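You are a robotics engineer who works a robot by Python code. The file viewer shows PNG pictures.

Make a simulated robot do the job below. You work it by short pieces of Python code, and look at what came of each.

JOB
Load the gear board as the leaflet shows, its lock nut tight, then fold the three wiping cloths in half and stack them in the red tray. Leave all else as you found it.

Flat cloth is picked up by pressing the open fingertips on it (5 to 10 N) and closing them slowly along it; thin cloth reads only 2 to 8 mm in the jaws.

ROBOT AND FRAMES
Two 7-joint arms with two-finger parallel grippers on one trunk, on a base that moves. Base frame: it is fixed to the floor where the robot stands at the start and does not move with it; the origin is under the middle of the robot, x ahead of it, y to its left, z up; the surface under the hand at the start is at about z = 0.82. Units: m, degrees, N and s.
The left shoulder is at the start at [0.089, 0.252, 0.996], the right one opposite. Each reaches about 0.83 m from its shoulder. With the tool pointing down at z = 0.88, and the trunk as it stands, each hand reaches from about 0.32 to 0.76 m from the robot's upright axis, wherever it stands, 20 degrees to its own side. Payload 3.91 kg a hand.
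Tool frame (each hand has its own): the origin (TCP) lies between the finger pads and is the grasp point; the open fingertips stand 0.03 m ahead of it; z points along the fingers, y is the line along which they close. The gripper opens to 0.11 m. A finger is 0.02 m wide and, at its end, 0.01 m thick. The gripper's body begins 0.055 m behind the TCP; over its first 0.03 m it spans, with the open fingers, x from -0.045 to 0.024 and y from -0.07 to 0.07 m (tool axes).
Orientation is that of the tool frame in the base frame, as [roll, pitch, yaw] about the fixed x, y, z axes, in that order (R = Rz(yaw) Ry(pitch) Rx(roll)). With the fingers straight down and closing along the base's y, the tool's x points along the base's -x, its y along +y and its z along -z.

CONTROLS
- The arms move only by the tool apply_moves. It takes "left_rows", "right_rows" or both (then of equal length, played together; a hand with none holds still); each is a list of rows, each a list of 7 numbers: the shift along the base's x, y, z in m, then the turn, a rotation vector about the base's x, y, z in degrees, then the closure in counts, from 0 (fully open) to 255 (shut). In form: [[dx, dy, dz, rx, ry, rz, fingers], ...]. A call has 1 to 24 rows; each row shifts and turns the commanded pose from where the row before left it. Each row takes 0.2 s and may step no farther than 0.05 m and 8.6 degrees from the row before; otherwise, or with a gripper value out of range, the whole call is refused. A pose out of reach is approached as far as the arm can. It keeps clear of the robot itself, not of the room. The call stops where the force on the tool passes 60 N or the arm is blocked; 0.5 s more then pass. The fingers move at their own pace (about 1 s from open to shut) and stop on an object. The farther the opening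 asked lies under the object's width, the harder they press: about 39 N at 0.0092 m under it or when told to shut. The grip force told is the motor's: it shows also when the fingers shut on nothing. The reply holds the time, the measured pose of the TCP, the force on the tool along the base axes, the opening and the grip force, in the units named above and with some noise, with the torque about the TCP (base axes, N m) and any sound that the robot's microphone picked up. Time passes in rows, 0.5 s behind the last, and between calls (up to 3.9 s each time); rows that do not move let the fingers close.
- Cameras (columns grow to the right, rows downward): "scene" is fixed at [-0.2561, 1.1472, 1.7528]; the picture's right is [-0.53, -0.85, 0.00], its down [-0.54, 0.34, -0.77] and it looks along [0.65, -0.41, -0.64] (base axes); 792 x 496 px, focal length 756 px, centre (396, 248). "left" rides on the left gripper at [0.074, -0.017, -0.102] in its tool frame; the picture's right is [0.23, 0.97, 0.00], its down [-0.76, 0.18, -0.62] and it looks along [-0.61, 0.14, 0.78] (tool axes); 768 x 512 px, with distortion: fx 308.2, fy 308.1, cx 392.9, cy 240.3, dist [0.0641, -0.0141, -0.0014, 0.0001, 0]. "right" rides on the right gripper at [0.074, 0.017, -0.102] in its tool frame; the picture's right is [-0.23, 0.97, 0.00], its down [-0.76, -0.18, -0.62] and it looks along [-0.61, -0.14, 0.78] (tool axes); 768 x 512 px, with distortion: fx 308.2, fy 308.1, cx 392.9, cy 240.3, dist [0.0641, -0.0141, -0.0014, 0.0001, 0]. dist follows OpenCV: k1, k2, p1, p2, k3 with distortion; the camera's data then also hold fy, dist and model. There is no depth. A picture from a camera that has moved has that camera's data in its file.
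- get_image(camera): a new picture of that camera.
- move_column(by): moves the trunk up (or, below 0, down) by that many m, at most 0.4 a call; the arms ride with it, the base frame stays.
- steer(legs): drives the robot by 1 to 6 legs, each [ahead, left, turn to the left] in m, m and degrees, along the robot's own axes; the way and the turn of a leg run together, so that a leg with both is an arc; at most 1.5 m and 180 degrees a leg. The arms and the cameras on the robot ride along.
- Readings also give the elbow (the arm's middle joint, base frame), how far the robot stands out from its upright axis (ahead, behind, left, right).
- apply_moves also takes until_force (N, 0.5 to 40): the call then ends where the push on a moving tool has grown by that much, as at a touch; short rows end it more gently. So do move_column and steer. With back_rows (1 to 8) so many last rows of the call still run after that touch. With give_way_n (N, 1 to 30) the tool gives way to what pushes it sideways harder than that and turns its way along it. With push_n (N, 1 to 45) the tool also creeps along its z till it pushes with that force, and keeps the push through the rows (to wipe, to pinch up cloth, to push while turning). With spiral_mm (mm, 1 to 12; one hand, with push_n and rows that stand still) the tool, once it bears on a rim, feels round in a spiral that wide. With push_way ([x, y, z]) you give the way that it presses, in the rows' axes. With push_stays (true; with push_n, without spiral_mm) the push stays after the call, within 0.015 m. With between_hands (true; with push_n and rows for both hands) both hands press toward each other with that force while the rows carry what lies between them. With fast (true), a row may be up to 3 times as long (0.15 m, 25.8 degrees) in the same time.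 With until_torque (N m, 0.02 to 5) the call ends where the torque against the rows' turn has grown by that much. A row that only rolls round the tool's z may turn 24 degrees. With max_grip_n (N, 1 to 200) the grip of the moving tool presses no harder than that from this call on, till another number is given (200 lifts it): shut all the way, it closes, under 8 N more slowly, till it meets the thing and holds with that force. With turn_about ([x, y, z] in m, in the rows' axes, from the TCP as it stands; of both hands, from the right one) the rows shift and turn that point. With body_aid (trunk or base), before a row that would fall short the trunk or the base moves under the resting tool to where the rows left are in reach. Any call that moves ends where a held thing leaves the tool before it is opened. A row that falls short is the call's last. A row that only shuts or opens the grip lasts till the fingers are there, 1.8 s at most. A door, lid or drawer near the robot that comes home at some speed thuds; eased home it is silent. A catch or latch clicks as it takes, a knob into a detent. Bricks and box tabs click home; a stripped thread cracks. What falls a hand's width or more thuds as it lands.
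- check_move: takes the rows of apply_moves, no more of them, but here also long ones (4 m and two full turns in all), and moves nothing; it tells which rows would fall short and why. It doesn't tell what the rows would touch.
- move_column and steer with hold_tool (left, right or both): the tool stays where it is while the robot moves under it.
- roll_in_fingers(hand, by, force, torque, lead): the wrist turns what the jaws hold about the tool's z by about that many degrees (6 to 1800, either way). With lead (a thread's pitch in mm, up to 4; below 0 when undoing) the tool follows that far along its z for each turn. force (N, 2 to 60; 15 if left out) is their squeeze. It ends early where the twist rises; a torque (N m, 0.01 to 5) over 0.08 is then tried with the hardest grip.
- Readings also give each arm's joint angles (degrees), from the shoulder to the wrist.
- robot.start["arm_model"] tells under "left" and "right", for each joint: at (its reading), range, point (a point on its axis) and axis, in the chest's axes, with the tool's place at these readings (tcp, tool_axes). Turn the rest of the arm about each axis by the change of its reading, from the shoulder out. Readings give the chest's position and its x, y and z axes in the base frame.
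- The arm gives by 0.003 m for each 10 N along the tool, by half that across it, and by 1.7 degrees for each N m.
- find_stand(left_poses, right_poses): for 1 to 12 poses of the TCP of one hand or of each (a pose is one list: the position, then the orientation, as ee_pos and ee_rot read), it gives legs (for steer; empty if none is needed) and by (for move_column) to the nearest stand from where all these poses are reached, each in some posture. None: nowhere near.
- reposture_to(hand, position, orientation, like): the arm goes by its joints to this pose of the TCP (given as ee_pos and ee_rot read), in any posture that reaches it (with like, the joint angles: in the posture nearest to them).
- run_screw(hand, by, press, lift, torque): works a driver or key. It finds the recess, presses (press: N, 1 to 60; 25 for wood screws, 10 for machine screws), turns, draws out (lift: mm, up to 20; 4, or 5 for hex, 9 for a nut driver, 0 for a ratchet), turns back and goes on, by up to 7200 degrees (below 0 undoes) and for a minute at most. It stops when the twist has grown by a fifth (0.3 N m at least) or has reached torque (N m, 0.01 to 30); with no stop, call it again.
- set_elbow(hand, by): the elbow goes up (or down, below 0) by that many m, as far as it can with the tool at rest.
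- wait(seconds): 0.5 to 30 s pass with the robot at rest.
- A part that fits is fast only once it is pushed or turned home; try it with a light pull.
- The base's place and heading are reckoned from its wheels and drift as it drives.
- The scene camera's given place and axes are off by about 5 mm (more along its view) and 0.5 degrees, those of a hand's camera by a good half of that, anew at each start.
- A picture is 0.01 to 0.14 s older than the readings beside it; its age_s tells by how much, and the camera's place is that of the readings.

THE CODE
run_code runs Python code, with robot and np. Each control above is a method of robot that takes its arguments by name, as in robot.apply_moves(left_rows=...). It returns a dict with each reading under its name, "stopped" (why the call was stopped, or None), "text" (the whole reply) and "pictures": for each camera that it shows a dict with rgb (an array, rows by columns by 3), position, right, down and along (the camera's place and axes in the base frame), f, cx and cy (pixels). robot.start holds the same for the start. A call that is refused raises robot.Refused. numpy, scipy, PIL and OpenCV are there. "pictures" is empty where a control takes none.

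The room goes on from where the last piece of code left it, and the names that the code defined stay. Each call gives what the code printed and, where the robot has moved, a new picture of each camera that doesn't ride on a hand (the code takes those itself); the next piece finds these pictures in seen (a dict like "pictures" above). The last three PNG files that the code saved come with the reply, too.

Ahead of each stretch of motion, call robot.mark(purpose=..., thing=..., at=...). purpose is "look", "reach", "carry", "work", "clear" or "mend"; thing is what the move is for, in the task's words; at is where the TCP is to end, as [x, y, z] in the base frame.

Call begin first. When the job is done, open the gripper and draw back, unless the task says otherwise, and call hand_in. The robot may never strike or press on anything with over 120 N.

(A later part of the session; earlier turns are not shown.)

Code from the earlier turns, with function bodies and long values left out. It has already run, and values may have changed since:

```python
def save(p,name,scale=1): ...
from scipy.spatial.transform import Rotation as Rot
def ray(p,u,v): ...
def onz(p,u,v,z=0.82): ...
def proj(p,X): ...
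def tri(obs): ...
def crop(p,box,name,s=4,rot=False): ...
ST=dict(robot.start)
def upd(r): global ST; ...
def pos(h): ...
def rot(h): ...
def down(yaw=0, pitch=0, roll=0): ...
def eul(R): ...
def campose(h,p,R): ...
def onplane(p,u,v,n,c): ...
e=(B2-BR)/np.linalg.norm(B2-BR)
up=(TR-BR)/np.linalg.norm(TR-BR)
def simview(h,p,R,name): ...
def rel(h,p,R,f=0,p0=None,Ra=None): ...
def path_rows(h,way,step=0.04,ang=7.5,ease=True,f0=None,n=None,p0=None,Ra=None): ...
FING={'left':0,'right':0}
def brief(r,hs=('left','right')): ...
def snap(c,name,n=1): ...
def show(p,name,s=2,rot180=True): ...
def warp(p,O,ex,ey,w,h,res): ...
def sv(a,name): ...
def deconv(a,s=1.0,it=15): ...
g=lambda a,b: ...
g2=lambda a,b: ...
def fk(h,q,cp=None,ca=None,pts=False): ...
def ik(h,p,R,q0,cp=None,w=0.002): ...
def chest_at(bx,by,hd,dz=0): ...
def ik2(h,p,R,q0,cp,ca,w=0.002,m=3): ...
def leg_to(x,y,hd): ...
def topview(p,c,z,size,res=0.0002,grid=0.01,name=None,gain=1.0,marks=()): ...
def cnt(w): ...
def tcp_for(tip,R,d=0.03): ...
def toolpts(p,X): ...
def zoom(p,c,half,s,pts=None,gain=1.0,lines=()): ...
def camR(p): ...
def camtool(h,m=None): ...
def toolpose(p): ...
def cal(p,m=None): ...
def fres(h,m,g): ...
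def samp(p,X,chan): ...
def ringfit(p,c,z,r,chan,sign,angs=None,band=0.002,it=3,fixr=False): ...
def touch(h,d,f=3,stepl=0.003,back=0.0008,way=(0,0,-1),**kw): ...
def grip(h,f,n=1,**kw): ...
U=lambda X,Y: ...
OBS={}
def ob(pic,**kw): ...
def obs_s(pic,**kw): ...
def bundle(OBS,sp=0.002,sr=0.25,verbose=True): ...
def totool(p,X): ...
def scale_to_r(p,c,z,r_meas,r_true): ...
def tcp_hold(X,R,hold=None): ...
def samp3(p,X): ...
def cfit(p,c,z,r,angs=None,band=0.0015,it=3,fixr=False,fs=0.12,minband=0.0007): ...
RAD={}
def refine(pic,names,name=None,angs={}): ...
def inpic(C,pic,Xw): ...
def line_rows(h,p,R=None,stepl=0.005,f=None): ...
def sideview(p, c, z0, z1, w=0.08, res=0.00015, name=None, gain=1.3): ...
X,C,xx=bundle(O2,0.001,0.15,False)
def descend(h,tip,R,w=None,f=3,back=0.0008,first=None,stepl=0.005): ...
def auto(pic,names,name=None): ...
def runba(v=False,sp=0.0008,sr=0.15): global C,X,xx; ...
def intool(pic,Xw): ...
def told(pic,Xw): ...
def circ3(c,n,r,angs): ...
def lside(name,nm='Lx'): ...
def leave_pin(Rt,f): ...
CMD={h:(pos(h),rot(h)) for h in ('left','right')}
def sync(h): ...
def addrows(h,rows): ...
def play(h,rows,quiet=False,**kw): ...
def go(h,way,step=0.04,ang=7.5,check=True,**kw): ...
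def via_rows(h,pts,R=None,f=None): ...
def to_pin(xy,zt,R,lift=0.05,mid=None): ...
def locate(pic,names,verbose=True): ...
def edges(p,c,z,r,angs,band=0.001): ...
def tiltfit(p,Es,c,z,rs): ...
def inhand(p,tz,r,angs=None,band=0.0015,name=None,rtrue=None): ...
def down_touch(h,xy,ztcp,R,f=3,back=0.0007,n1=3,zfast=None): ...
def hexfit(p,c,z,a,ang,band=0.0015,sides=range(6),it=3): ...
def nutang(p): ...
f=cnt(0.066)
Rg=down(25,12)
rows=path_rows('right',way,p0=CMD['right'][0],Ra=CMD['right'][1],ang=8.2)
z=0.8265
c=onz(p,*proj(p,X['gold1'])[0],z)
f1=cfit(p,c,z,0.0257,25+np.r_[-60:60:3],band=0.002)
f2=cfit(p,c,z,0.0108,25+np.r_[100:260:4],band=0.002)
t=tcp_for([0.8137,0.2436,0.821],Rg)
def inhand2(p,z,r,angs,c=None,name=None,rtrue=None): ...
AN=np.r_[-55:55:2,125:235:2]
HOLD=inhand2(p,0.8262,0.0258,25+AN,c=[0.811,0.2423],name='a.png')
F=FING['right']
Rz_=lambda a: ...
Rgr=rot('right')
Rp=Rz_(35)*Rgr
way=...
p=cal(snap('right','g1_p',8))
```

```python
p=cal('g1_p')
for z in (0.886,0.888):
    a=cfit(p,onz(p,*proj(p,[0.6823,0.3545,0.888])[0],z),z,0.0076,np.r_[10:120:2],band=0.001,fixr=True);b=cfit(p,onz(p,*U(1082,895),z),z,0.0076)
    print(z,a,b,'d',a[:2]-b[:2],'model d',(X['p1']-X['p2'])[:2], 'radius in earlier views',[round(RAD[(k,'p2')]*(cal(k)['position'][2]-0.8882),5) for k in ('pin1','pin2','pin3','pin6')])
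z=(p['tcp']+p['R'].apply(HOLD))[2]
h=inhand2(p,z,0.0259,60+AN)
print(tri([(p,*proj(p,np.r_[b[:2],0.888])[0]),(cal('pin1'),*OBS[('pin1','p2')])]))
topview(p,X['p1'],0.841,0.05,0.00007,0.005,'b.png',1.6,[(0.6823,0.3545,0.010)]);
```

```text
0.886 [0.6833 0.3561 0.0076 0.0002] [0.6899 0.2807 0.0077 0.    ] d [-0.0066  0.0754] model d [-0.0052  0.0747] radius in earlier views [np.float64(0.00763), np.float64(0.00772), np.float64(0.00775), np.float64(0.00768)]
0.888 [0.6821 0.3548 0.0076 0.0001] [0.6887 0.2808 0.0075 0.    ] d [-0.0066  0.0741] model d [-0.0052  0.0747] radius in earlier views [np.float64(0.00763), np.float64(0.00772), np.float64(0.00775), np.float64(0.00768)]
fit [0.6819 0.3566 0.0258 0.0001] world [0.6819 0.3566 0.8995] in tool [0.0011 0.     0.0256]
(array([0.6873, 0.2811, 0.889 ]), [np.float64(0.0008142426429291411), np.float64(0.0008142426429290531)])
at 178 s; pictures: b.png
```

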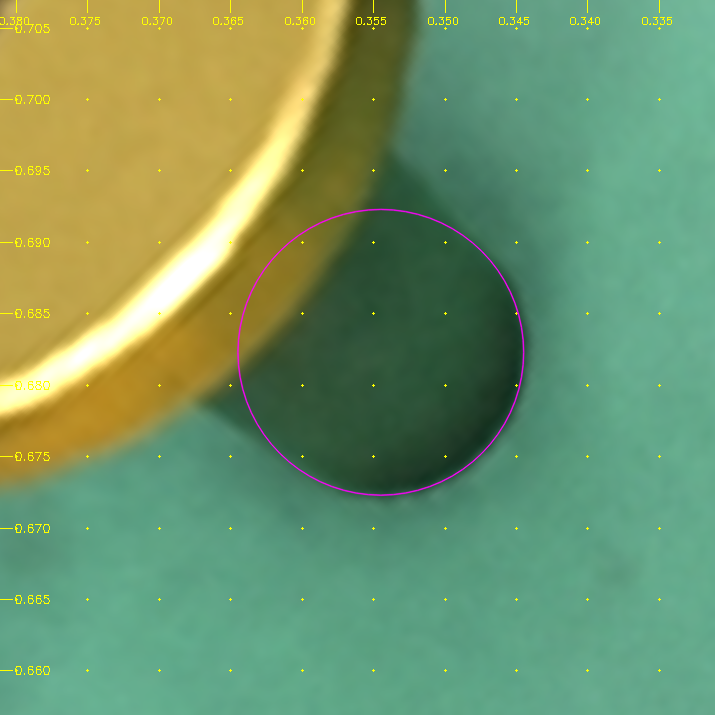

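```python
def slide_down(dxy,depth,f=5,first=0.004,fine=0.006,stepl=0.005,drift=(0,0)):
    F=FING['right'];mid=depth-first-fine;n=max(1,int(np.ceil(mid/stepl)))
    rows=[[dxy[0]/2,dxy[1]/2,-first/2,0,0,0,F]]*2+[[drift[0]/n,drift[1]/n,-mid/n,0,0,0,F]]*n+[[0,0,-fine/3,0,0,0,F]]*3
    return play('right',[[float(x) for x in r_] for r_ in rows],until_force=f)
r=slide_down((0.0010,-0.0012),0.057)
print('washer top',pos('right')+rot('right').apply(HOLD))
p=cal(snap('right','g1_d',4));show(p,'a.png')
```

```text
t=181.8 stopped=stopped in row 15 (right hand): the force on the tool changed by as much as was asked; the commanded pose now lies on the row's line, as far along as the tool got
 right pos [0.6808, 0.3513, 0.873] rot [-179.9, 12.1, -120.2] F [0.1, 0.2, 0.5] T [0.01, 0.0, -0.01] w 0.0508 g 39.2
   q [116.9, 49.0, -90.8, 102.5, -100.0, 77.2, -144.9]
 right joints allow a turn about the tool's z of: [320.0, -20.0] | stopped in row 15 (right hand): the force on the tool changed by as much as was asked; the commanded pose now lies on the row's line, as far along as the tool got
   off cmd [0. 0. 0.] [0. 0. 0.]
washer top [0.6829 0.355  0.8477]
at 182 s; pictures: scene, a.png
```

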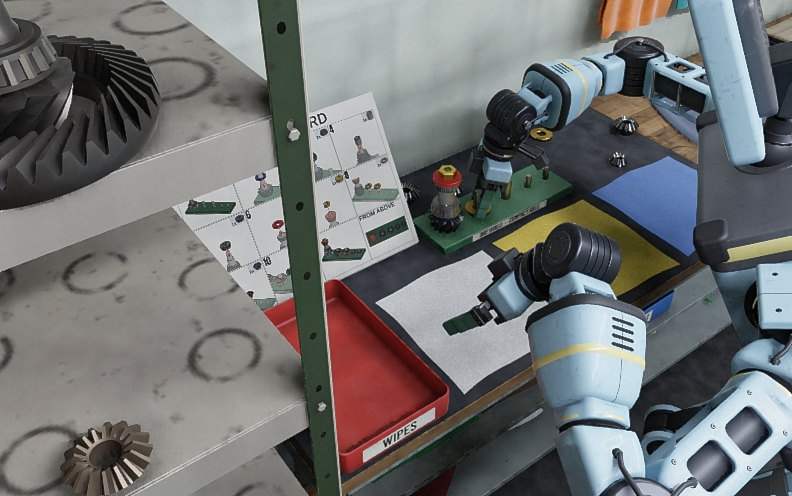

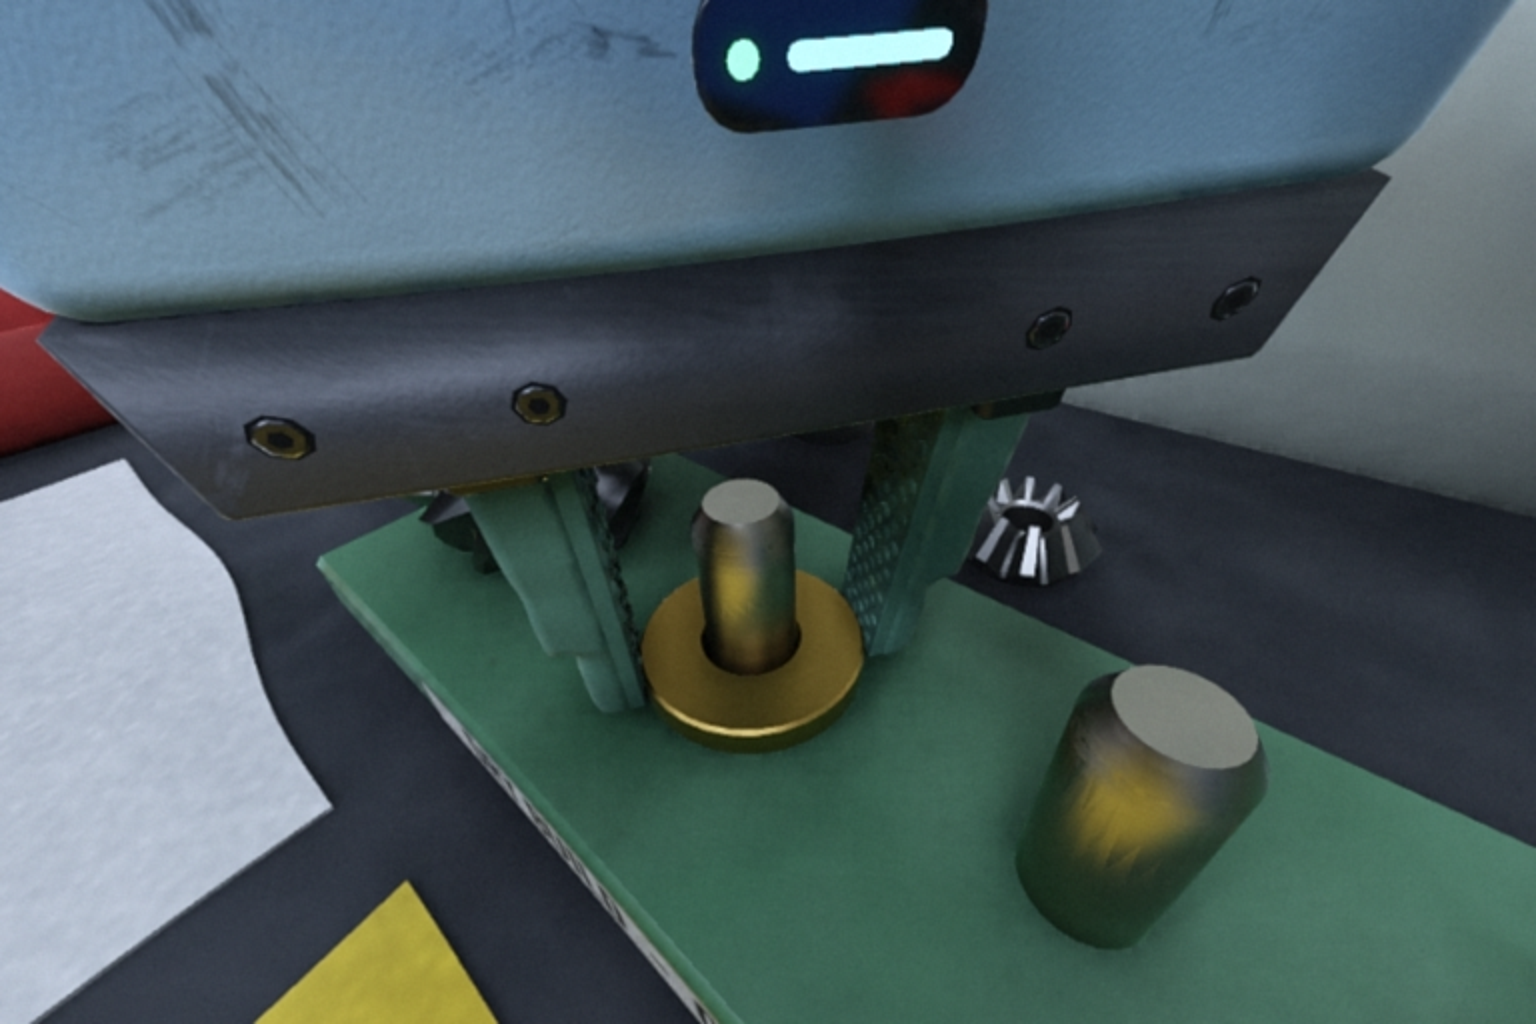

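```python
p=cal('g1_d')
for z in (0.887,0.889,0.891): print(z,cfit(p,onz(p,*U(741,501),z),z,0.0076),cfit(p,onz(p,*U(1184,716),z),z,0.0076))
robot.mark(purpose='clear',thing='brass washer',at=list(pos('right')+[0,0,0.06]))
f=cnt(0.066);grip('right',f,quiet=True)
R2_=down(2,8)
way=[(pos('right')+[0,-0.002,0.058],rot('right'),f),([0.72,0.28,0.955],down(45,11),f),([0.835,0.065,0.915],down(6,8),f),(tcp_for([0.856,0.0337,0.846],R2_),R2_,f)]
robot.mark(purpose='reach',thing='brass washer',at=list(tcp_for([0.857,0.0337,0.822],R2_)))
go('right',way)
p=cal(snap('right','g2_h',6));show(p,'a.png')
z=0.8262;c=onz(p,*proj(p,X['gold2'])[0],z)
f1=cfit(p,c,z,0.0258,AN,band=0.003,it=4);print(f1)
topview(p,c,z,0.08,0.0001,0.005,'b.png',1.3,[f1[:3]]);
```

```text
0.887 [0.6832 0.3564 0.0075 0.0001] [0.6903 0.2815 0.0077 0.0001]
0.889 [0.6814 0.3543 0.0073 0.0001] [0.6884 0.2816 0.0074 0.0001]
0.891 [0.6797 0.3522 0.0071 0.0001] [0.6864 0.2816 0.0072 0.0001]
t=185.3 stopped=None
 right pos [0.8518, 0.0333, 0.8758] rot [-179.7, 7.9, -177.7] F [-0.2, 0.2, -0.1] T [-0.03, -0.05, 0.0] w 0.0658 g 0.1
   q [113.3, 80.9, -86.7, 86.1, -96.5, 80.8, -136.2]
 right joints allow a turn about the tool's z of: [300.0, -30.0]
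   off cmd [-0.  -0.3  0.1] [-0.3   0.09  0.26]
[0.8534 0.0352 0.0259 0.0001]
at 185 s; pictures: scene, a.png, b.png
```

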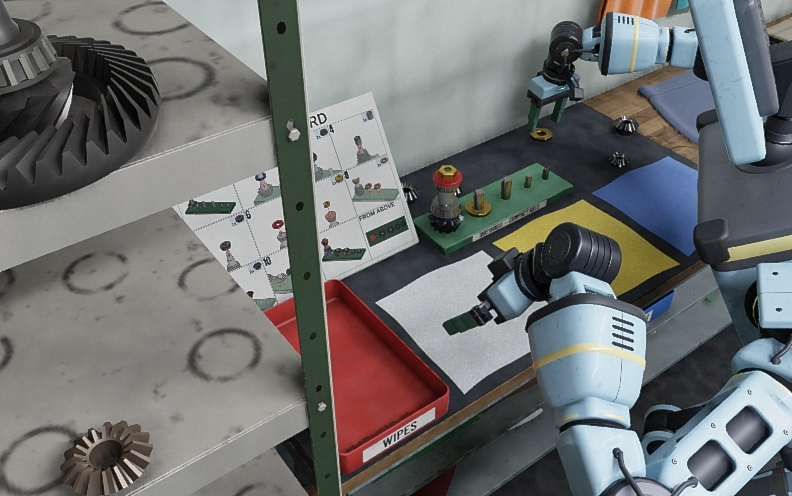

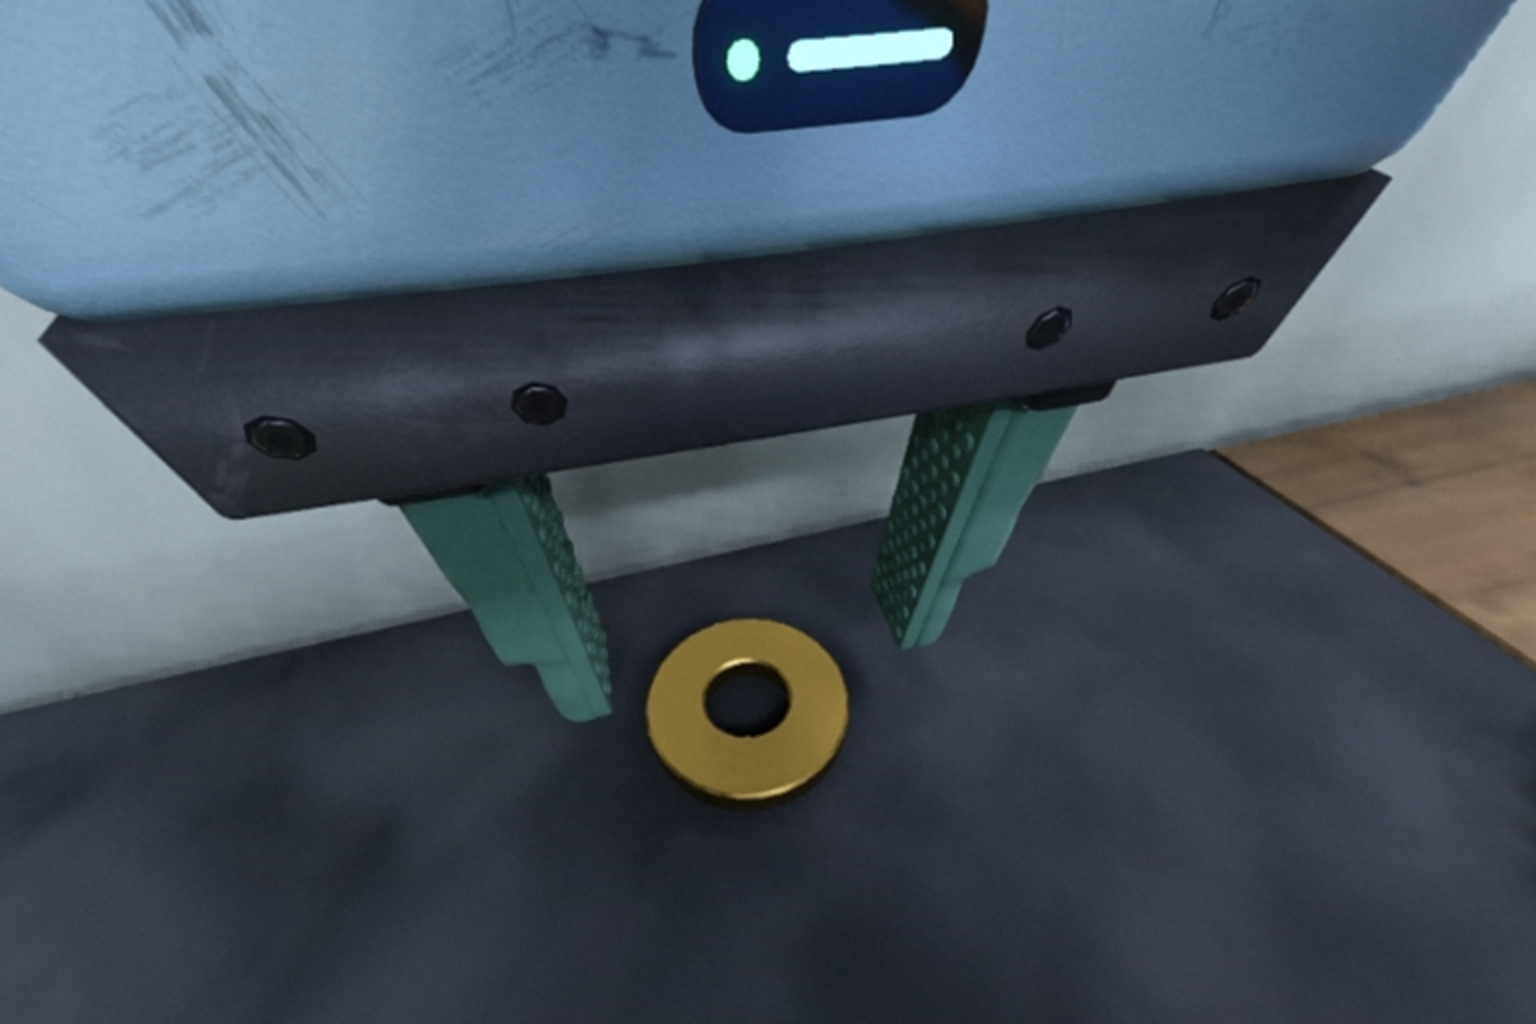

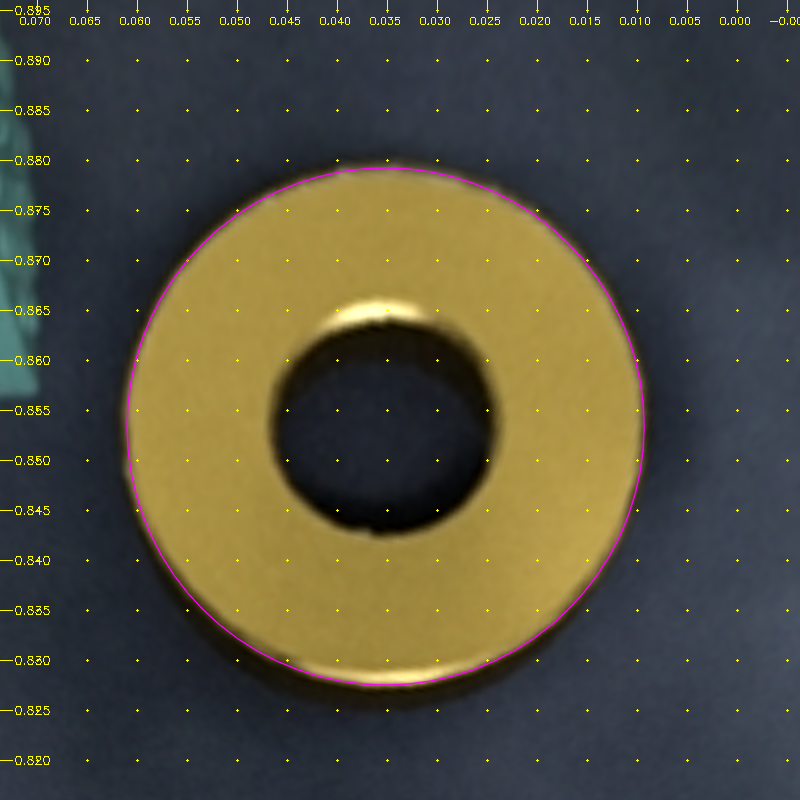

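```python
t=tcp_for([0.8564,0.0354,0.8203],R2_)
r=down_touch('right',t[:2],t[2],R2_)
print('low corner',pos('right')+rot('right').apply([0.01,0,0.03]))
r=grip('right',cnt(0.038))
assert 0.049<r['right_width']<0.053
p=cal(snap('right','g2_g',6))
HOLD=inhand2(p,0.8262,0.0258,AN,c=[0.854,0.0353])
sync('right');F=FING['right'];Rgr=rot('right');Rp=Rz_(18)*Rgr
way=[(pos('right')+[-0.008,0.003,0.055],Rz_(1)*Rgr,F),(tcp_hold([0.71,0.25,0.92],Rz_(16)*Rgr),Rz_(16)*Rgr,F),(tcp_hold([0.6878,0.2812,0.900],Rp),Rp,F)]
robot.mark(purpose='carry',thing='brass washer',at=list(tcp_hold([0.6878,0.2812,0.848],Rp)))
go('right',way,step=0.04)
p=cal(snap('right','g2_p',8));show(p,'a.png')
topview(p,X['p2'],0.888,0.05,0.00007,0.005,'b.png',1.4,[(X['p2'][0],X['p2'][1],0.0076)]);
T=locate('g2_p',['p1','p3','p4']);print(T(X['p2']))
h=inhand2(p,(p['tcp']+p['R'].apply(HOLD))[2],0.0259,20+AN)
```

```text
t=187.3 stopped=None
 right pos [0.8522, 0.0354, 0.8506] rot [-179.7, 7.9, -177.7] F [0.0, 0.3, 0.2] T [-0.04, -0.01, 0.0] w 0.0658 g 0.1
   q [110.5, 80.2, -87.6, 85.5, -96.9, 77.1, -135.7]
 right joints allow a turn about the tool's z of: [300.0, -30.0]
   off cmd [-0.   0.1 -0.1] [-0.3   0.09  0.26]
low corner [0.8464 0.035  0.8195]
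t=188.1 stopped=None
 right pos [0.8521, 0.0354, 0.8506] rot [-179.7, 7.9, -177.7] F [-0.2, 0.3, 0.3] T [0.01, -0.02, 0.0] w 0.0505 g 39.6
   q [110.5, 80.2, -87.6, 85.5, -96.9, 77.1, -135.7]
 right joints allow a turn about the tool's z of: [300.0, -30.0]
   off cmd [-0.1  0.1 -0.1] [-0.3   0.09  0.26]
fit [0.8541 0.0353 0.0259 0.0001] world [0.8541 0.0353 0.8262] in tool [ 0.0012 -0.      0.0245]
t=190.7 stopped=None
 right pos [0.6854, 0.2809, 0.9244] rot [-179.9, 7.8, -159.8] F [0.0, 0.2, -1.0] T [-0.04, 0.0, 0.0] w 0.0505 g 39.0
   q [122.4, 56.8, -89.1, 109.1, -95.6, 89.8, -107.6]
 right joints allow a turn about the tool's z of: [280.0, -60.0]
   off cmd [-0.3  0.3 -0. ] [ 0.15  0.16 -0.07]
   p1 [0.6809 0.3548 0.0074 0.    ]
   p3 [0.6911 0.2184 0.004  0.    ]
   p4 [0.6952 0.1665 0.004  0.0001]
  corr [-0.     -0.0003 -0.0003 -0.2525 -0.004   0.1839] res [ 0.1  0.3 -0.3  0.4  0.2 -0.7]
[0.6871 0.2809 0.8878]
fit [0.6874 0.2816 0.0259 0.0001] world [0.6874 0.2816 0.9   ] in tool [ 0.0012 -0.      0.0245]
at 191 s; pictures: scene, a.png, b.png
```

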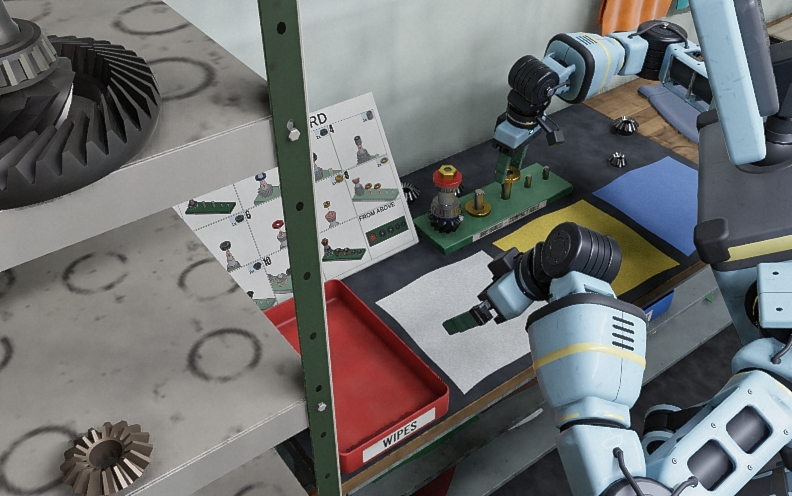

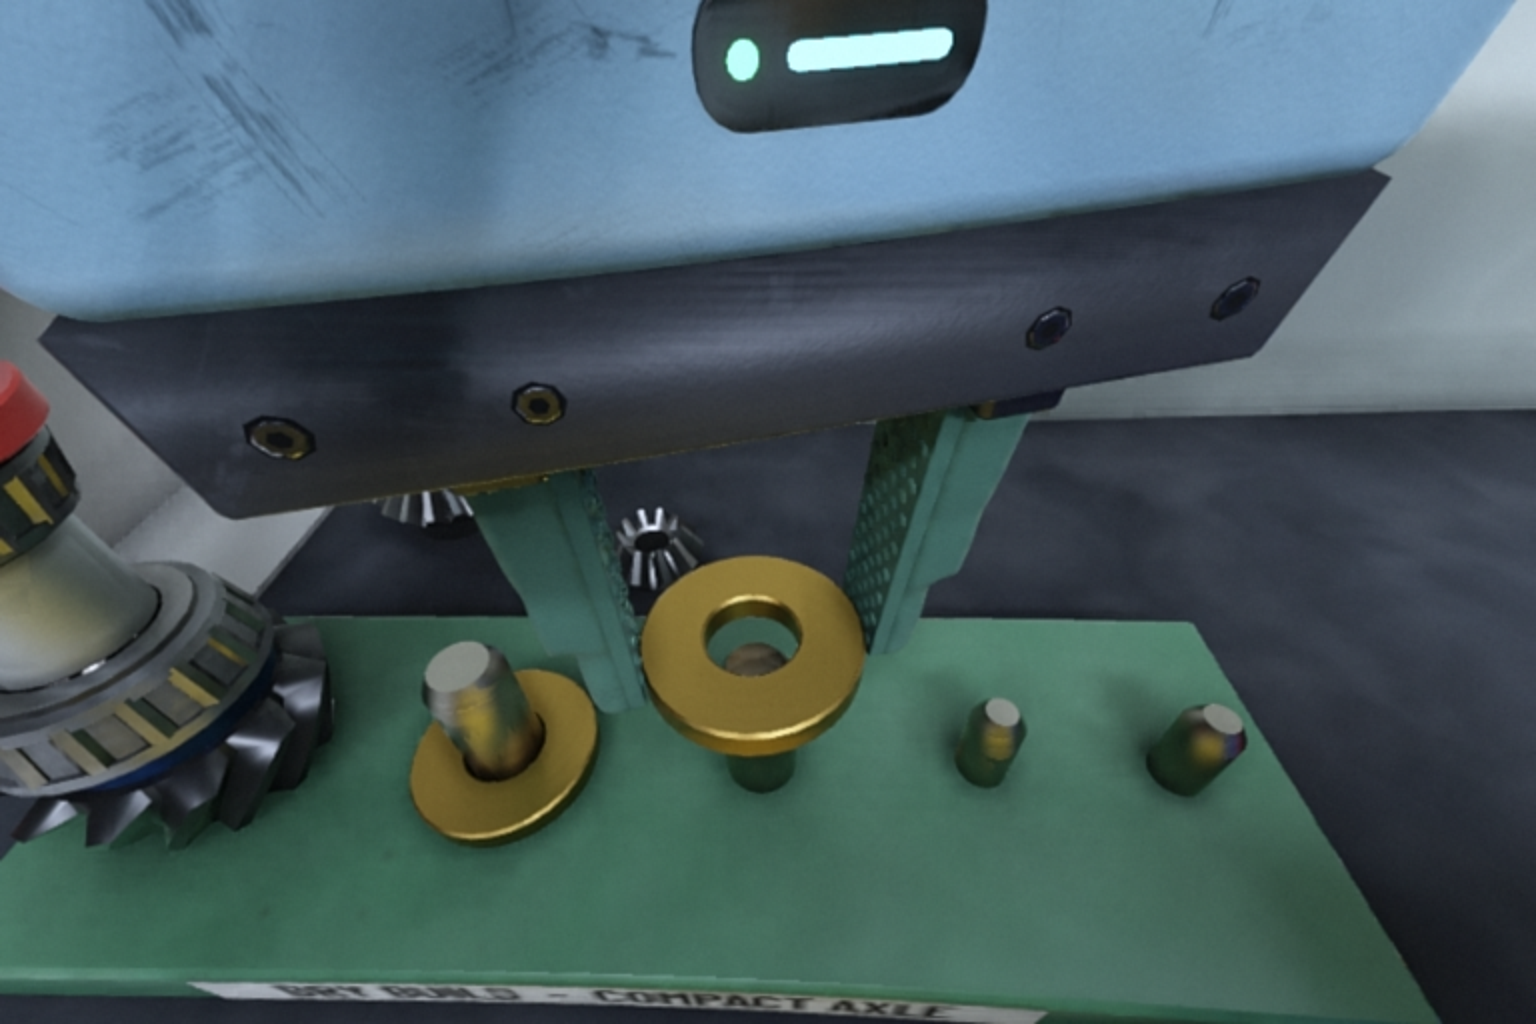

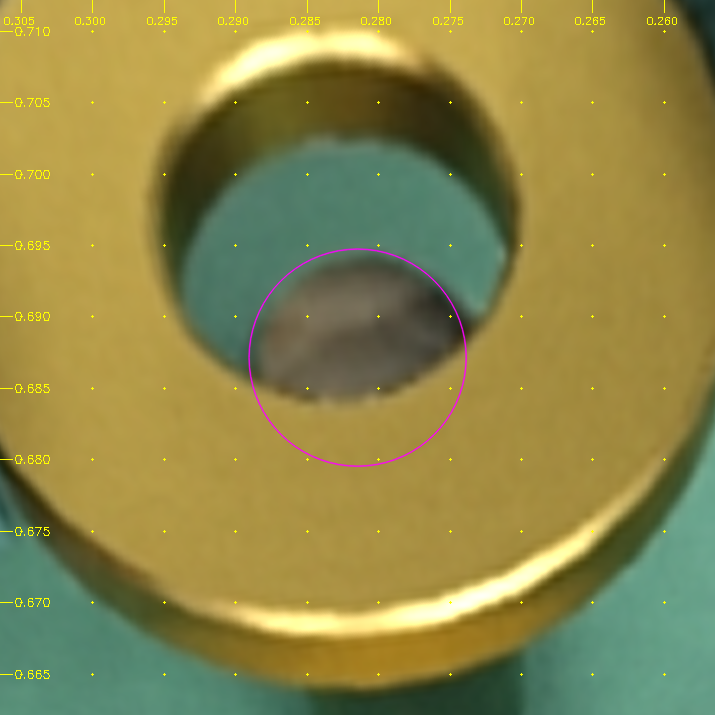

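```python
r=slide_down((-0.0003,-0.0006),0.056,drift=(0.0005,0))
print('washer top',pos('right')+rot('right').apply(HOLD))
p=cal(snap('right','g2_d',4));show(p,'a.png')
for nm in ['pin21','pin20']:
    q=cal(nm)
ims=[topview(cal(nm),[0.83,0.47],0.822,(0.2,0.2),0.0004,0.02,None,1.5) for nm in ['pin21','pin20','pin1']]
sv(np.concatenate(ims,1),'b.png')
```

```text
t=194.4 stopped=stopped in row 15 (right hand): the force on the tool changed by as much as was asked; the commanded pose now lies on the row's line, as far along as the tool got
 right pos [0.6865, 0.2801, 0.8722] rot [-179.8, 7.9, -159.8] F [0.2, 0.3, 0.6] T [-0.04, -0.03, 0.02] w 0.0505 g 38.8
   q [116.8, 56.8, -91.0, 108.9, -100.7, 84.7, -107.1]
 right joints allow a turn about the tool's z of: [280.0, -60.0] | stopped in row 15 (right hand): the force on the tool changed by as much as was asked; the commanded pose now lies on the row's line, as far along as the tool got
   off cmd [0. 0. 0.] [0. 0. 0.]
washer top [0.6886 0.2807 0.8478]
at 194 s; pictures: scene, a.png, b.png
```

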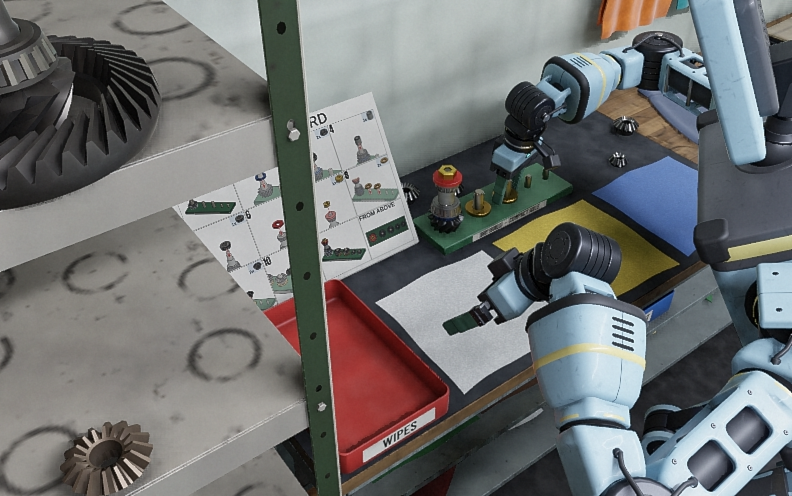

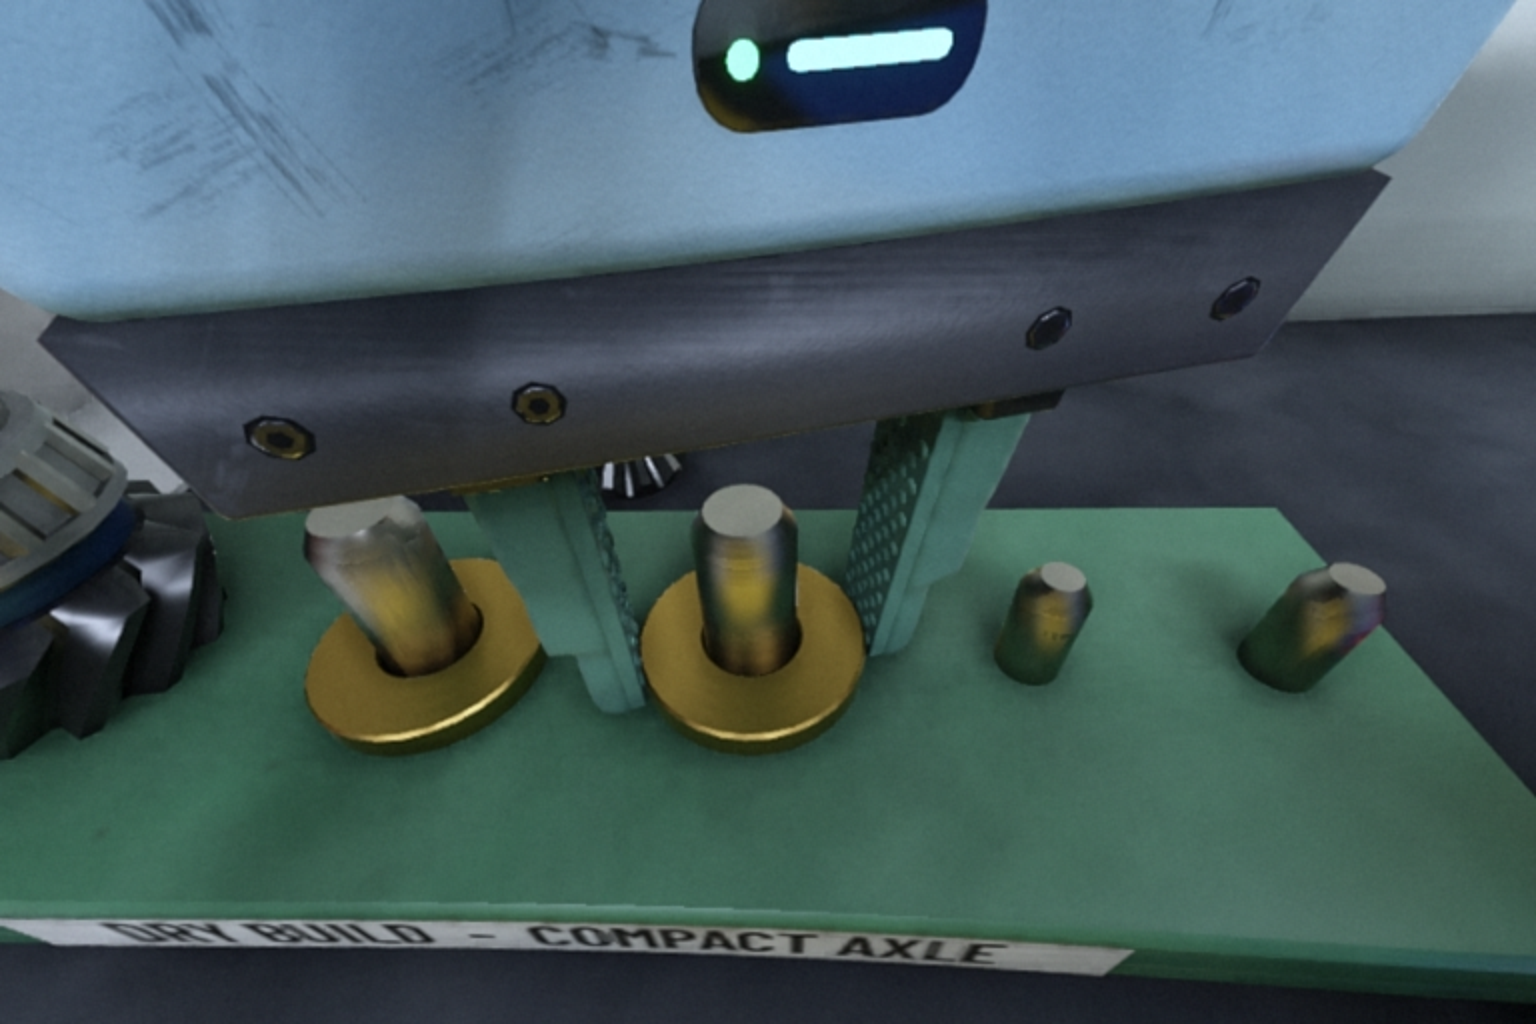

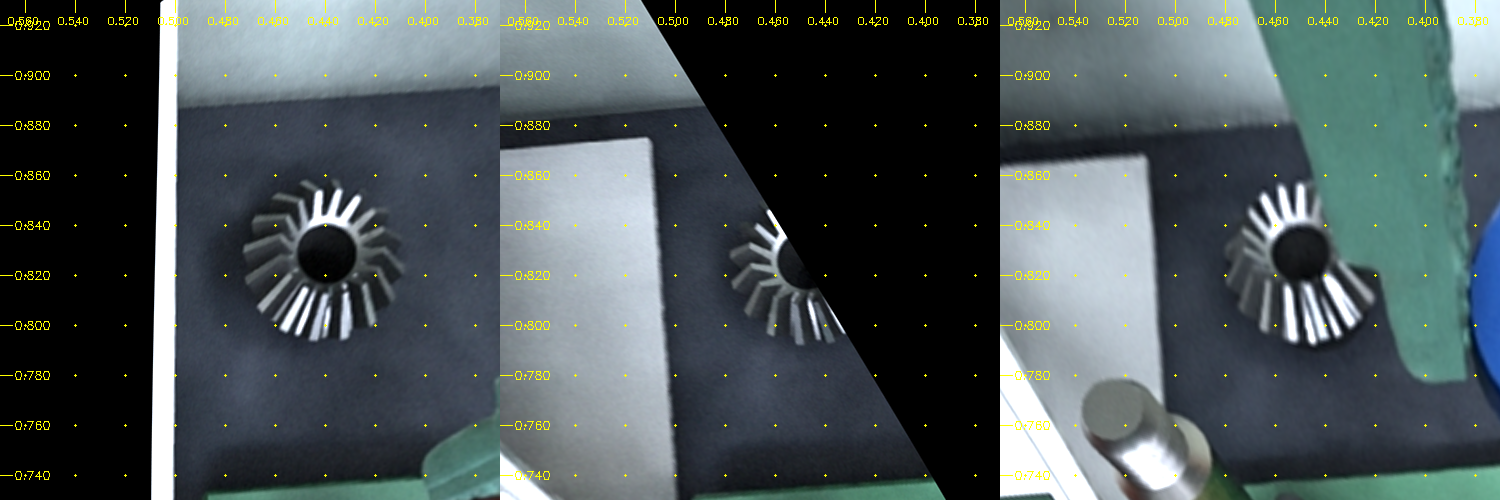

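```python
robot.mark(purpose='clear',thing='brass washer',at=list(pos('right')+[0,0,0.06]))
grip('right',cnt(0.062),quiet=True)
s2,e_=tri([(cal('pin21'),*U(384,806)),(cal('pin1'),*U(524,654)),(cal('pin14'),*U(680,496)),(cal('g1_h'),*U(88,571)),(cal('g1_p'),*U(828,470))]);print('side2',s2,np.round(e_,4))
sp2,e_=tri([(cal('g1_h'),*U(360,717)),(cal('pin22'),*U(404,730)),(cal('g1_p'),*U(1001,627)),(cal('g1_d'),*U(1029,516)),(cal('g2_p'),*U(651,540))]);print('spider2',sp2,np.round(e_,4))
sp1,e_=tri([(cal('red_h'),*U(1060,549)),(cal('bS_h'),*U(92,978)),(cal('R2'),*U(1381,798))]);print('spider1',sp1,np.round(e_,4))
# leaflet corners
print('leaflet top right',tri([(cal('pin21'),*U(740,992)),(cal('pin1'),*U(5,291)),(cal('Lpark1'),*U(196,291))]))
print('wall',onz(cal('pin1'),*U(420,607),0.821),onz(cal('pin21'),*U(250,745),0.821),onz(cal('g1_h'),*U(700,511),0.82))
sv(np.concatenate([sideview(cal('g1_h'),s2,0.80,0.88,0.08,0.00015,gain=2.2),sideview(cal('g1_d'),sp2,0.80,0.88,0.08,0.00015,gain=2.2),sideview(cal('Lpark1'),s2,0.79,0.87,0.08,0.00015,gain=2.2)[:534]],1),'a.png')
```

```text
side2 [0.8144 0.4445 0.8418] [0.0028 0.0012 0.0006 0.0018 0.0007]
spider2 [0.788  0.3392 0.831 ] [0.0028 0.0025 0.0013 0.0011 0.0019]
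spider1 [ 0.6715 -0.0333  0.8375] [0.0019 0.0031 0.0036]
leaflet top right (array([0.7026, 0.471 , 1.072 ]), [np.float64(0.04922420640898803), np.float64(0.02268216230123428), np.float64(0.02670160449385105)])
wall [0.8848 0.5127 0.821 ] [0.8959 0.413  0.821 ] [0.8942 0.2816 0.82  ]
at 195 s; pictures: scene, a.png
```

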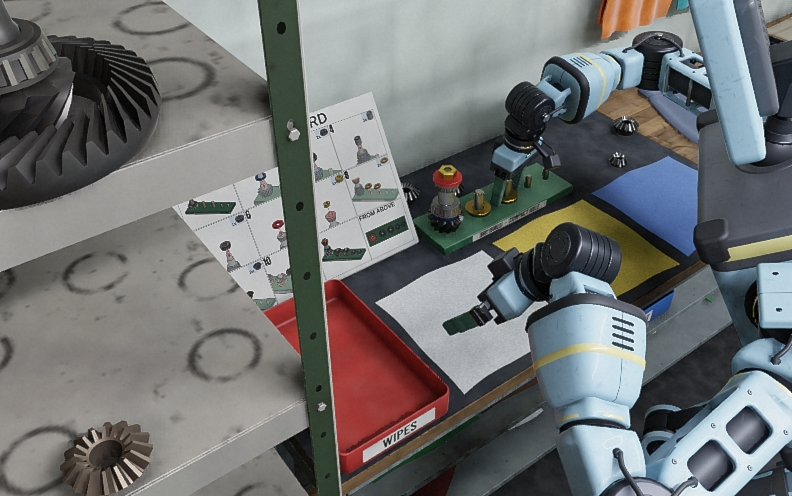

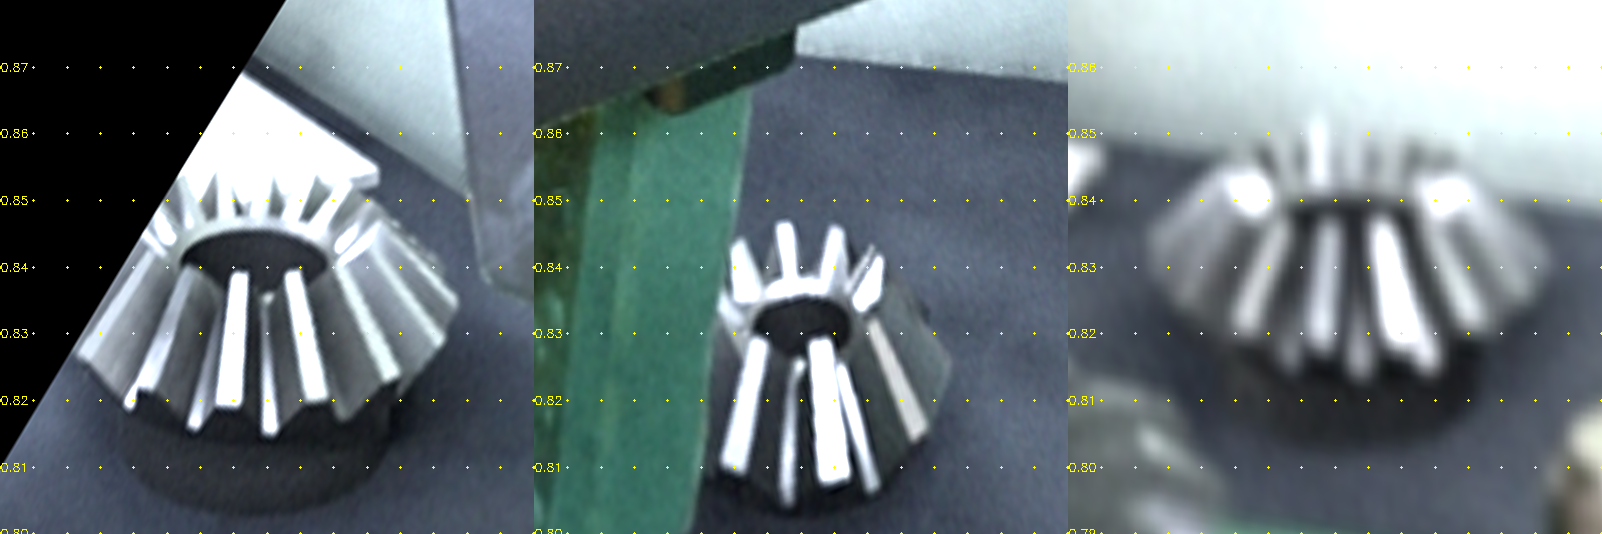

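```python
def box(lo,hi,n=7):
    G=np.stack(np.meshgrid(*[np.linspace(a,b,max(2,int((b-a)/0.008)+2)) for a,b in zip(lo,hi)]),-1).reshape(-1,3);return G
def gripper_pts(w,h='right'):
    s=1 if h=='right' else -1
    P_=[box([-0.045,-0.07,-0.085],[0.024,0.07,-0.055]),box([-0.047,-0.062,-0.13],[0.03,0.062,-0.085]),box([0.03,s*0.017-0.027,-0.135],[0.112,s*0.017+0.027,-0.085])]
    t=np.radians(np.arange(0,360,15));P_.append(np.array([[0.056*np.cos(a),0.056*np.sin(a),z] for a in t for z in np.arange(-0.24,-0.125,0.01)]))
    for sg in (-1,1):
        a,b=sorted([sg*w/2,sg*(w/2+0.012)]);P_.append(box([-0.01,a,0],[0.01,b,0.03]))
        a,b=sorted([sg*w/2,sg*(w/2+0.019)]);P_.append(box([-0.011,a,-0.055],[0.011,b,0]))
    return np.concatenate(P_)
LB=np.array([0.679,0.499,0.821])
def clearance(t,R,w,extra=()):
    Q=np.array(t)+R.apply(gripper_pts(w));d=Q-LB
    a=np.clip(d@e,0,0.42);b=np.clip(d@up,0,0.305);leaf=np.linalg.norm(d-a[:,None]*e-b[:,None]*up,axis=1).min()
    wall=((0.886-0.06*(Q[:,1]-0.445))-Q[:,0]).min()
    def cyl(c,r,z1):
        dr=np.linalg.norm(Q[:,:2]-c,axis=1)-r;dz=Q[:,2]-z1
        return np.where((dr>0)&(dz>0),np.hypot(dr,dz),np.maximum(dr,dz)).min()
    pc=[0.677,0.4413];pin=min(cyl(pc,0.027,0.959),cyl(pc,0.018,0.973),cyl(pc,0.039,0.872),cyl(pc,0.03,0.90))
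    return np.array([leaf,wall,pin]+[cyl(*x) for x in extra])
for pit in (10,12,15,18):
    for yaw in (40,50,60,70):
        R=down(yaw,pit);t=tcp_for([0.8144,0.4445,0.828],R)
        c=np.min([clearance(t+[0,0,dz],R,0.074) for dz in (0,0.02,0.04)],0)
        q,ep,er=ik2('right',t,R,np.array([120,30,-90,60,-95,75,-150.]),np.array(ST['chest position']),np.array(ST['chest axes']))
        print(pit,yaw,(c*1000).round(0),q.round(0),round(ep,1))
for pit in (12,15):
    for yaw in (50,60,70):
        R=down(yaw,pit);print('p1',pit,yaw,(clearance(tcp_for([0.6825,0.3553,0.856],R),R,0.072)*1000).round(0))
```

```text
10 40 [ 0.  6. 15.] [ 116.   23.  -92.   47.  -95.   76. -155.] 0.0
10 50 [ 0.  0. 29.] [ 116.   24.  -91.   47.  -93.   76. -166.] 0.0
10 60 [ 1. -3. 28.] [ 119.   27.  -98.   54.  -90.   71. -169.] 6.6
10 70 [ 7. -4. 30.] [ 122.   29. -104.   62.  -90.   66. -169.] 14.7
12 40 [ 1.  9. 15.] [ 117.   25.  -92.   51.  -96.   74. -152.] 0.0
12 50 [ 1.  3. 25.] [ 116.   26.  -91.   51.  -94.   74. -164.] 0.0
12 60 [ 1. -1. 26.] [ 119.   28.  -98.   55.  -90.   69. -169.] 5.0
12 70 [10. -3. 29.] [ 122.   30. -105.   63.  -90.   64. -169.] 13.4
15 40 [ 2. 13. 15.] [ 116.   28.  -92.   57.  -98.   72. -149.] 0.0
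15 50 [ 2.  6. 21.] [ 116.   28.  -91.   56.  -96.   71. -161.] 0.0
15 60 [ 5.  1. 24.] [ 119.   29.  -98.   58.  -90.   66. -169.] 3.0
15 70 [14. -1. 28.] [ 123.   32. -105.   65.  -90.   61. -169.] 11.6
18 40 [ 2. 17. 14.] [ 116.   30.  -93.   61. -101.   69. -146.] 0.0
18 50 [ 3.  9. 18.] [ 116.   31.  -92.   61.  -98.   68. -158.] 0.0
18 60 [10.  4. 22.] [ 119.   31.  -99.   60.  -90.   63. -169.] 1.1
18 70 [18.  1. 28.] [ 123.   33. -106.   67.  -90.   58. -169.] 10.0
p1 12 50 [114. 140.   9.]
p1 12 60 [121. 136.  18.]
p1 12 70 [129. 134.  26.]
p1 15 50 [114. 143.  14.]
p1 15 60 [122. 139.  23.]
p1 15 70 [129. 136.  30.]
at 195 s; pictures: none, as the robot has not moved
```

```python
c=camtool('right')
for uv in [(40,340),(1390,178),(232,518),(1255,353),(0,290),(1420,130)]:
    print(uv,onplane(c,*U(*uv),[1,0,0],0.024))
ex=[([0.6825,0.3553],0.01,0.889),([0.688,0.281],0.01,0.889)]
for pit in (20,24,28):
    for yaw in (50,55,60,65):
        R=down(yaw,pit);t=tcp_for([0.8144+0.003*np.cos(np.radians(yaw)),0.4445+0.003*np.sin(np.radians(yaw)),0.828],R)
        cl=np.min([clearance(t+[0,0,dz],R,0.074,ex) for dz in (0,0.02)]+[clearance(t+[-0.008,-0.012,0.04],R,0.074,ex)],0)
        q,ep,er=ik2('right',t,R,np.array([120,30,-90,60,-95,75,-150.]),np.array(ST['chest position']),np.array(ST['chest axes']))
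        print(pit,yaw,(cl*1000).round(0),q.round(0),round(ep,1))
```

```text
(40, 340) [ 0.024   0.0532 -0.0772]
(1390, 178) [ 0.024  -0.0532 -0.0762]
(232, 518) [ 0.024   0.053  -0.0592]
(1255, 353) [ 0.024  -0.0533 -0.0581]
(0, 290) [ 0.024   0.0526 -0.0806]
(1420, 130) [ 0.024  -0.0525 -0.08  ]
20 50 [ 6. 10. 13.  9. 55.] [ 115.   32.  -92.   62.  -99.   66. -157.] 0.0
20 55 [ 8.  7. 16. 10. 55.] [ 116.   32.  -94.   62.  -96.   64. -163.] 0.0
20 60 [11.  4. 20. 18. 53.] [ 119.   32.  -99.   61.  -90.   61. -169.] 0.4
20 65 [14.  2. 24. 30. 50.] [ 121.   33. -103.   65.  -90.   58. -169.] 5.0
24 50 [ 9. 14. 10. -1. 45.] [ 115.   34.  -92.   68. -103.   62. -153.] 0.0
24 55 [12. 11. 14.  3. 45.] [ 115.   35.  -92.   67. -100.   61. -160.] 0.0
24 60 [15.  8. 19. 16. 44.] [ 119.   35. -100.   66.  -92.   56. -167.] 0.0
24 65 [19.  5. 24. 28. 41.] [ 121.   35. -104.   67.  -90.   54. -169.] 3.1
28 50 [12. 19.  8. -7. 36.] [ 114.   37.  -92.   72. -107.   58. -149.] 0.0
28 55 [16. 15. 14.  3. 36.] [ 114.   37.  -92.   71. -104.   57. -157.] 0.0
28 60 [20. 12. 18. 16. 34.] [ 118.   37.  -99.   70.  -96.   53. -164.] 0.0
28 65 [26.  9. 23. 28. 31.] [ 121.   37. -105.   70.  -90.   49. -169.] 1.4
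at 195 s; pictures: none, as the robot has not moved
```

```python
def gripper_pts(w,h='right'):
    s=1 if h=='right' else -1;hw=max(0.056,w/2+0.017)
    P_=[box([-0.045,-hw,-0.085],[0.024,hw,-0.055]),box([-0.047,-0.057,-0.13],[0.03,0.057,-0.085]),box([0.03,s*0.017-0.027,-0.135],[0.112,s*0.017+0.027,-0.085])]
    t=np.radians(np.arange(0,360,15));P_.append(np.array([[0.056*np.cos(a),0.056*np.sin(a),z] for a in t for z in np.arange(-0.24,-0.125,0.01)]))
    for sg in (-1,1):
        a,b=sorted([sg*w/2,sg*(w/2+0.012)]);P_.append(box([-0.01,a,0],[0.01,b,0.03]))
        a,b=sorted([sg*w/2,sg*(w/2+0.019)]);P_.append(box([-0.011,a,-0.055],[0.011,b,0]))
    return np.concatenate(P_)
for pit in (15,18):
    for yaw in (50,55):
        R=down(yaw,pit);t=tcp_for([0.8144+0.002*np.cos(np.radians(yaw)),0.4445+0.002*np.sin(np.radians(yaw)),0.828],R)
        print(pit,yaw,[(clearance(t+[0,0,dz],R,0.074,ex)*1000).round(0) for dz in (0,0.03)])
Rsg=down(53,18);f=cnt(0.074)
way=[(CMD['right'][0]+[0,0,0.06],CMD['right'][1],cnt(0.066)),(tcp_for([0.755,0.34,0.915],down(45,16)),down(45,16),f),(tcp_for([0.806,0.425,0.878],Rsg),Rsg,f),(tcp_for([0.8150,0.4455,0.858],Rsg),Rsg,f)]
def simulate(h,rows,extra=()):
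    p,R=CMD[h]
    for r_ in rows:
        p=p+np.array(r_[:3]);R=Rot.from_rotvec(r_[3:6],degrees=True)*R
        print((p+R.apply([0,0,0.03])).round(3),(clearance(p,R,0.11*(1-r_[6]/255),extra)*1000).round(0))
rows=path_rows('right',way,0.035,p0=CMD['right'][0],Ra=CMD['right'][1]);simulate('right',rows,ex);print(robot.check_move(right_rows=rows)['text'])
```

```text
15 50 [array([14., 15., 26., 22., 64.]), array([ 9., 15., 30., 52., 79.])]
15 55 [array([16., 13., 29., 23., 64.]), array([12., 13., 32., 52., 79.])]
18 50 [array([17., 18., 23., 14., 58.]), array([14., 18., 27., 44., 71.])]
18 55 [array([20., 16., 28., 15., 58.]), array([16., 16., 30., 44., 71.])]
[0.69  0.281 0.865] [164. 158.  72.  16.  21.]
[0.69  0.281 0.898] [171. 158.  78.  21.  24.]
[0.694 0.285 0.906] [172. 153.  79.  24.  28.]
[0.71  0.297 0.911] [162. 135.  69.  23.  33.]
[0.731 0.316 0.914] [143. 111.  56.  23.  52.]
[0.752 0.336 0.915] [124.  89.  47.  31.  75.]
[0.768 0.358 0.912] [103.  70.  41.  47.  98.]
[0.785 0.385 0.901] [74. 52. 36. 70. 89.]
[0.8   0.412 0.886] [44. 35. 32. 74. 75.]
[0.811 0.436 0.868] [21. 22. 29. 54. 71.]
[0.815 0.446 0.858] [16. 18. 28. 44. 71.]
every row is in reach
at 195 s; pictures: scene
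```

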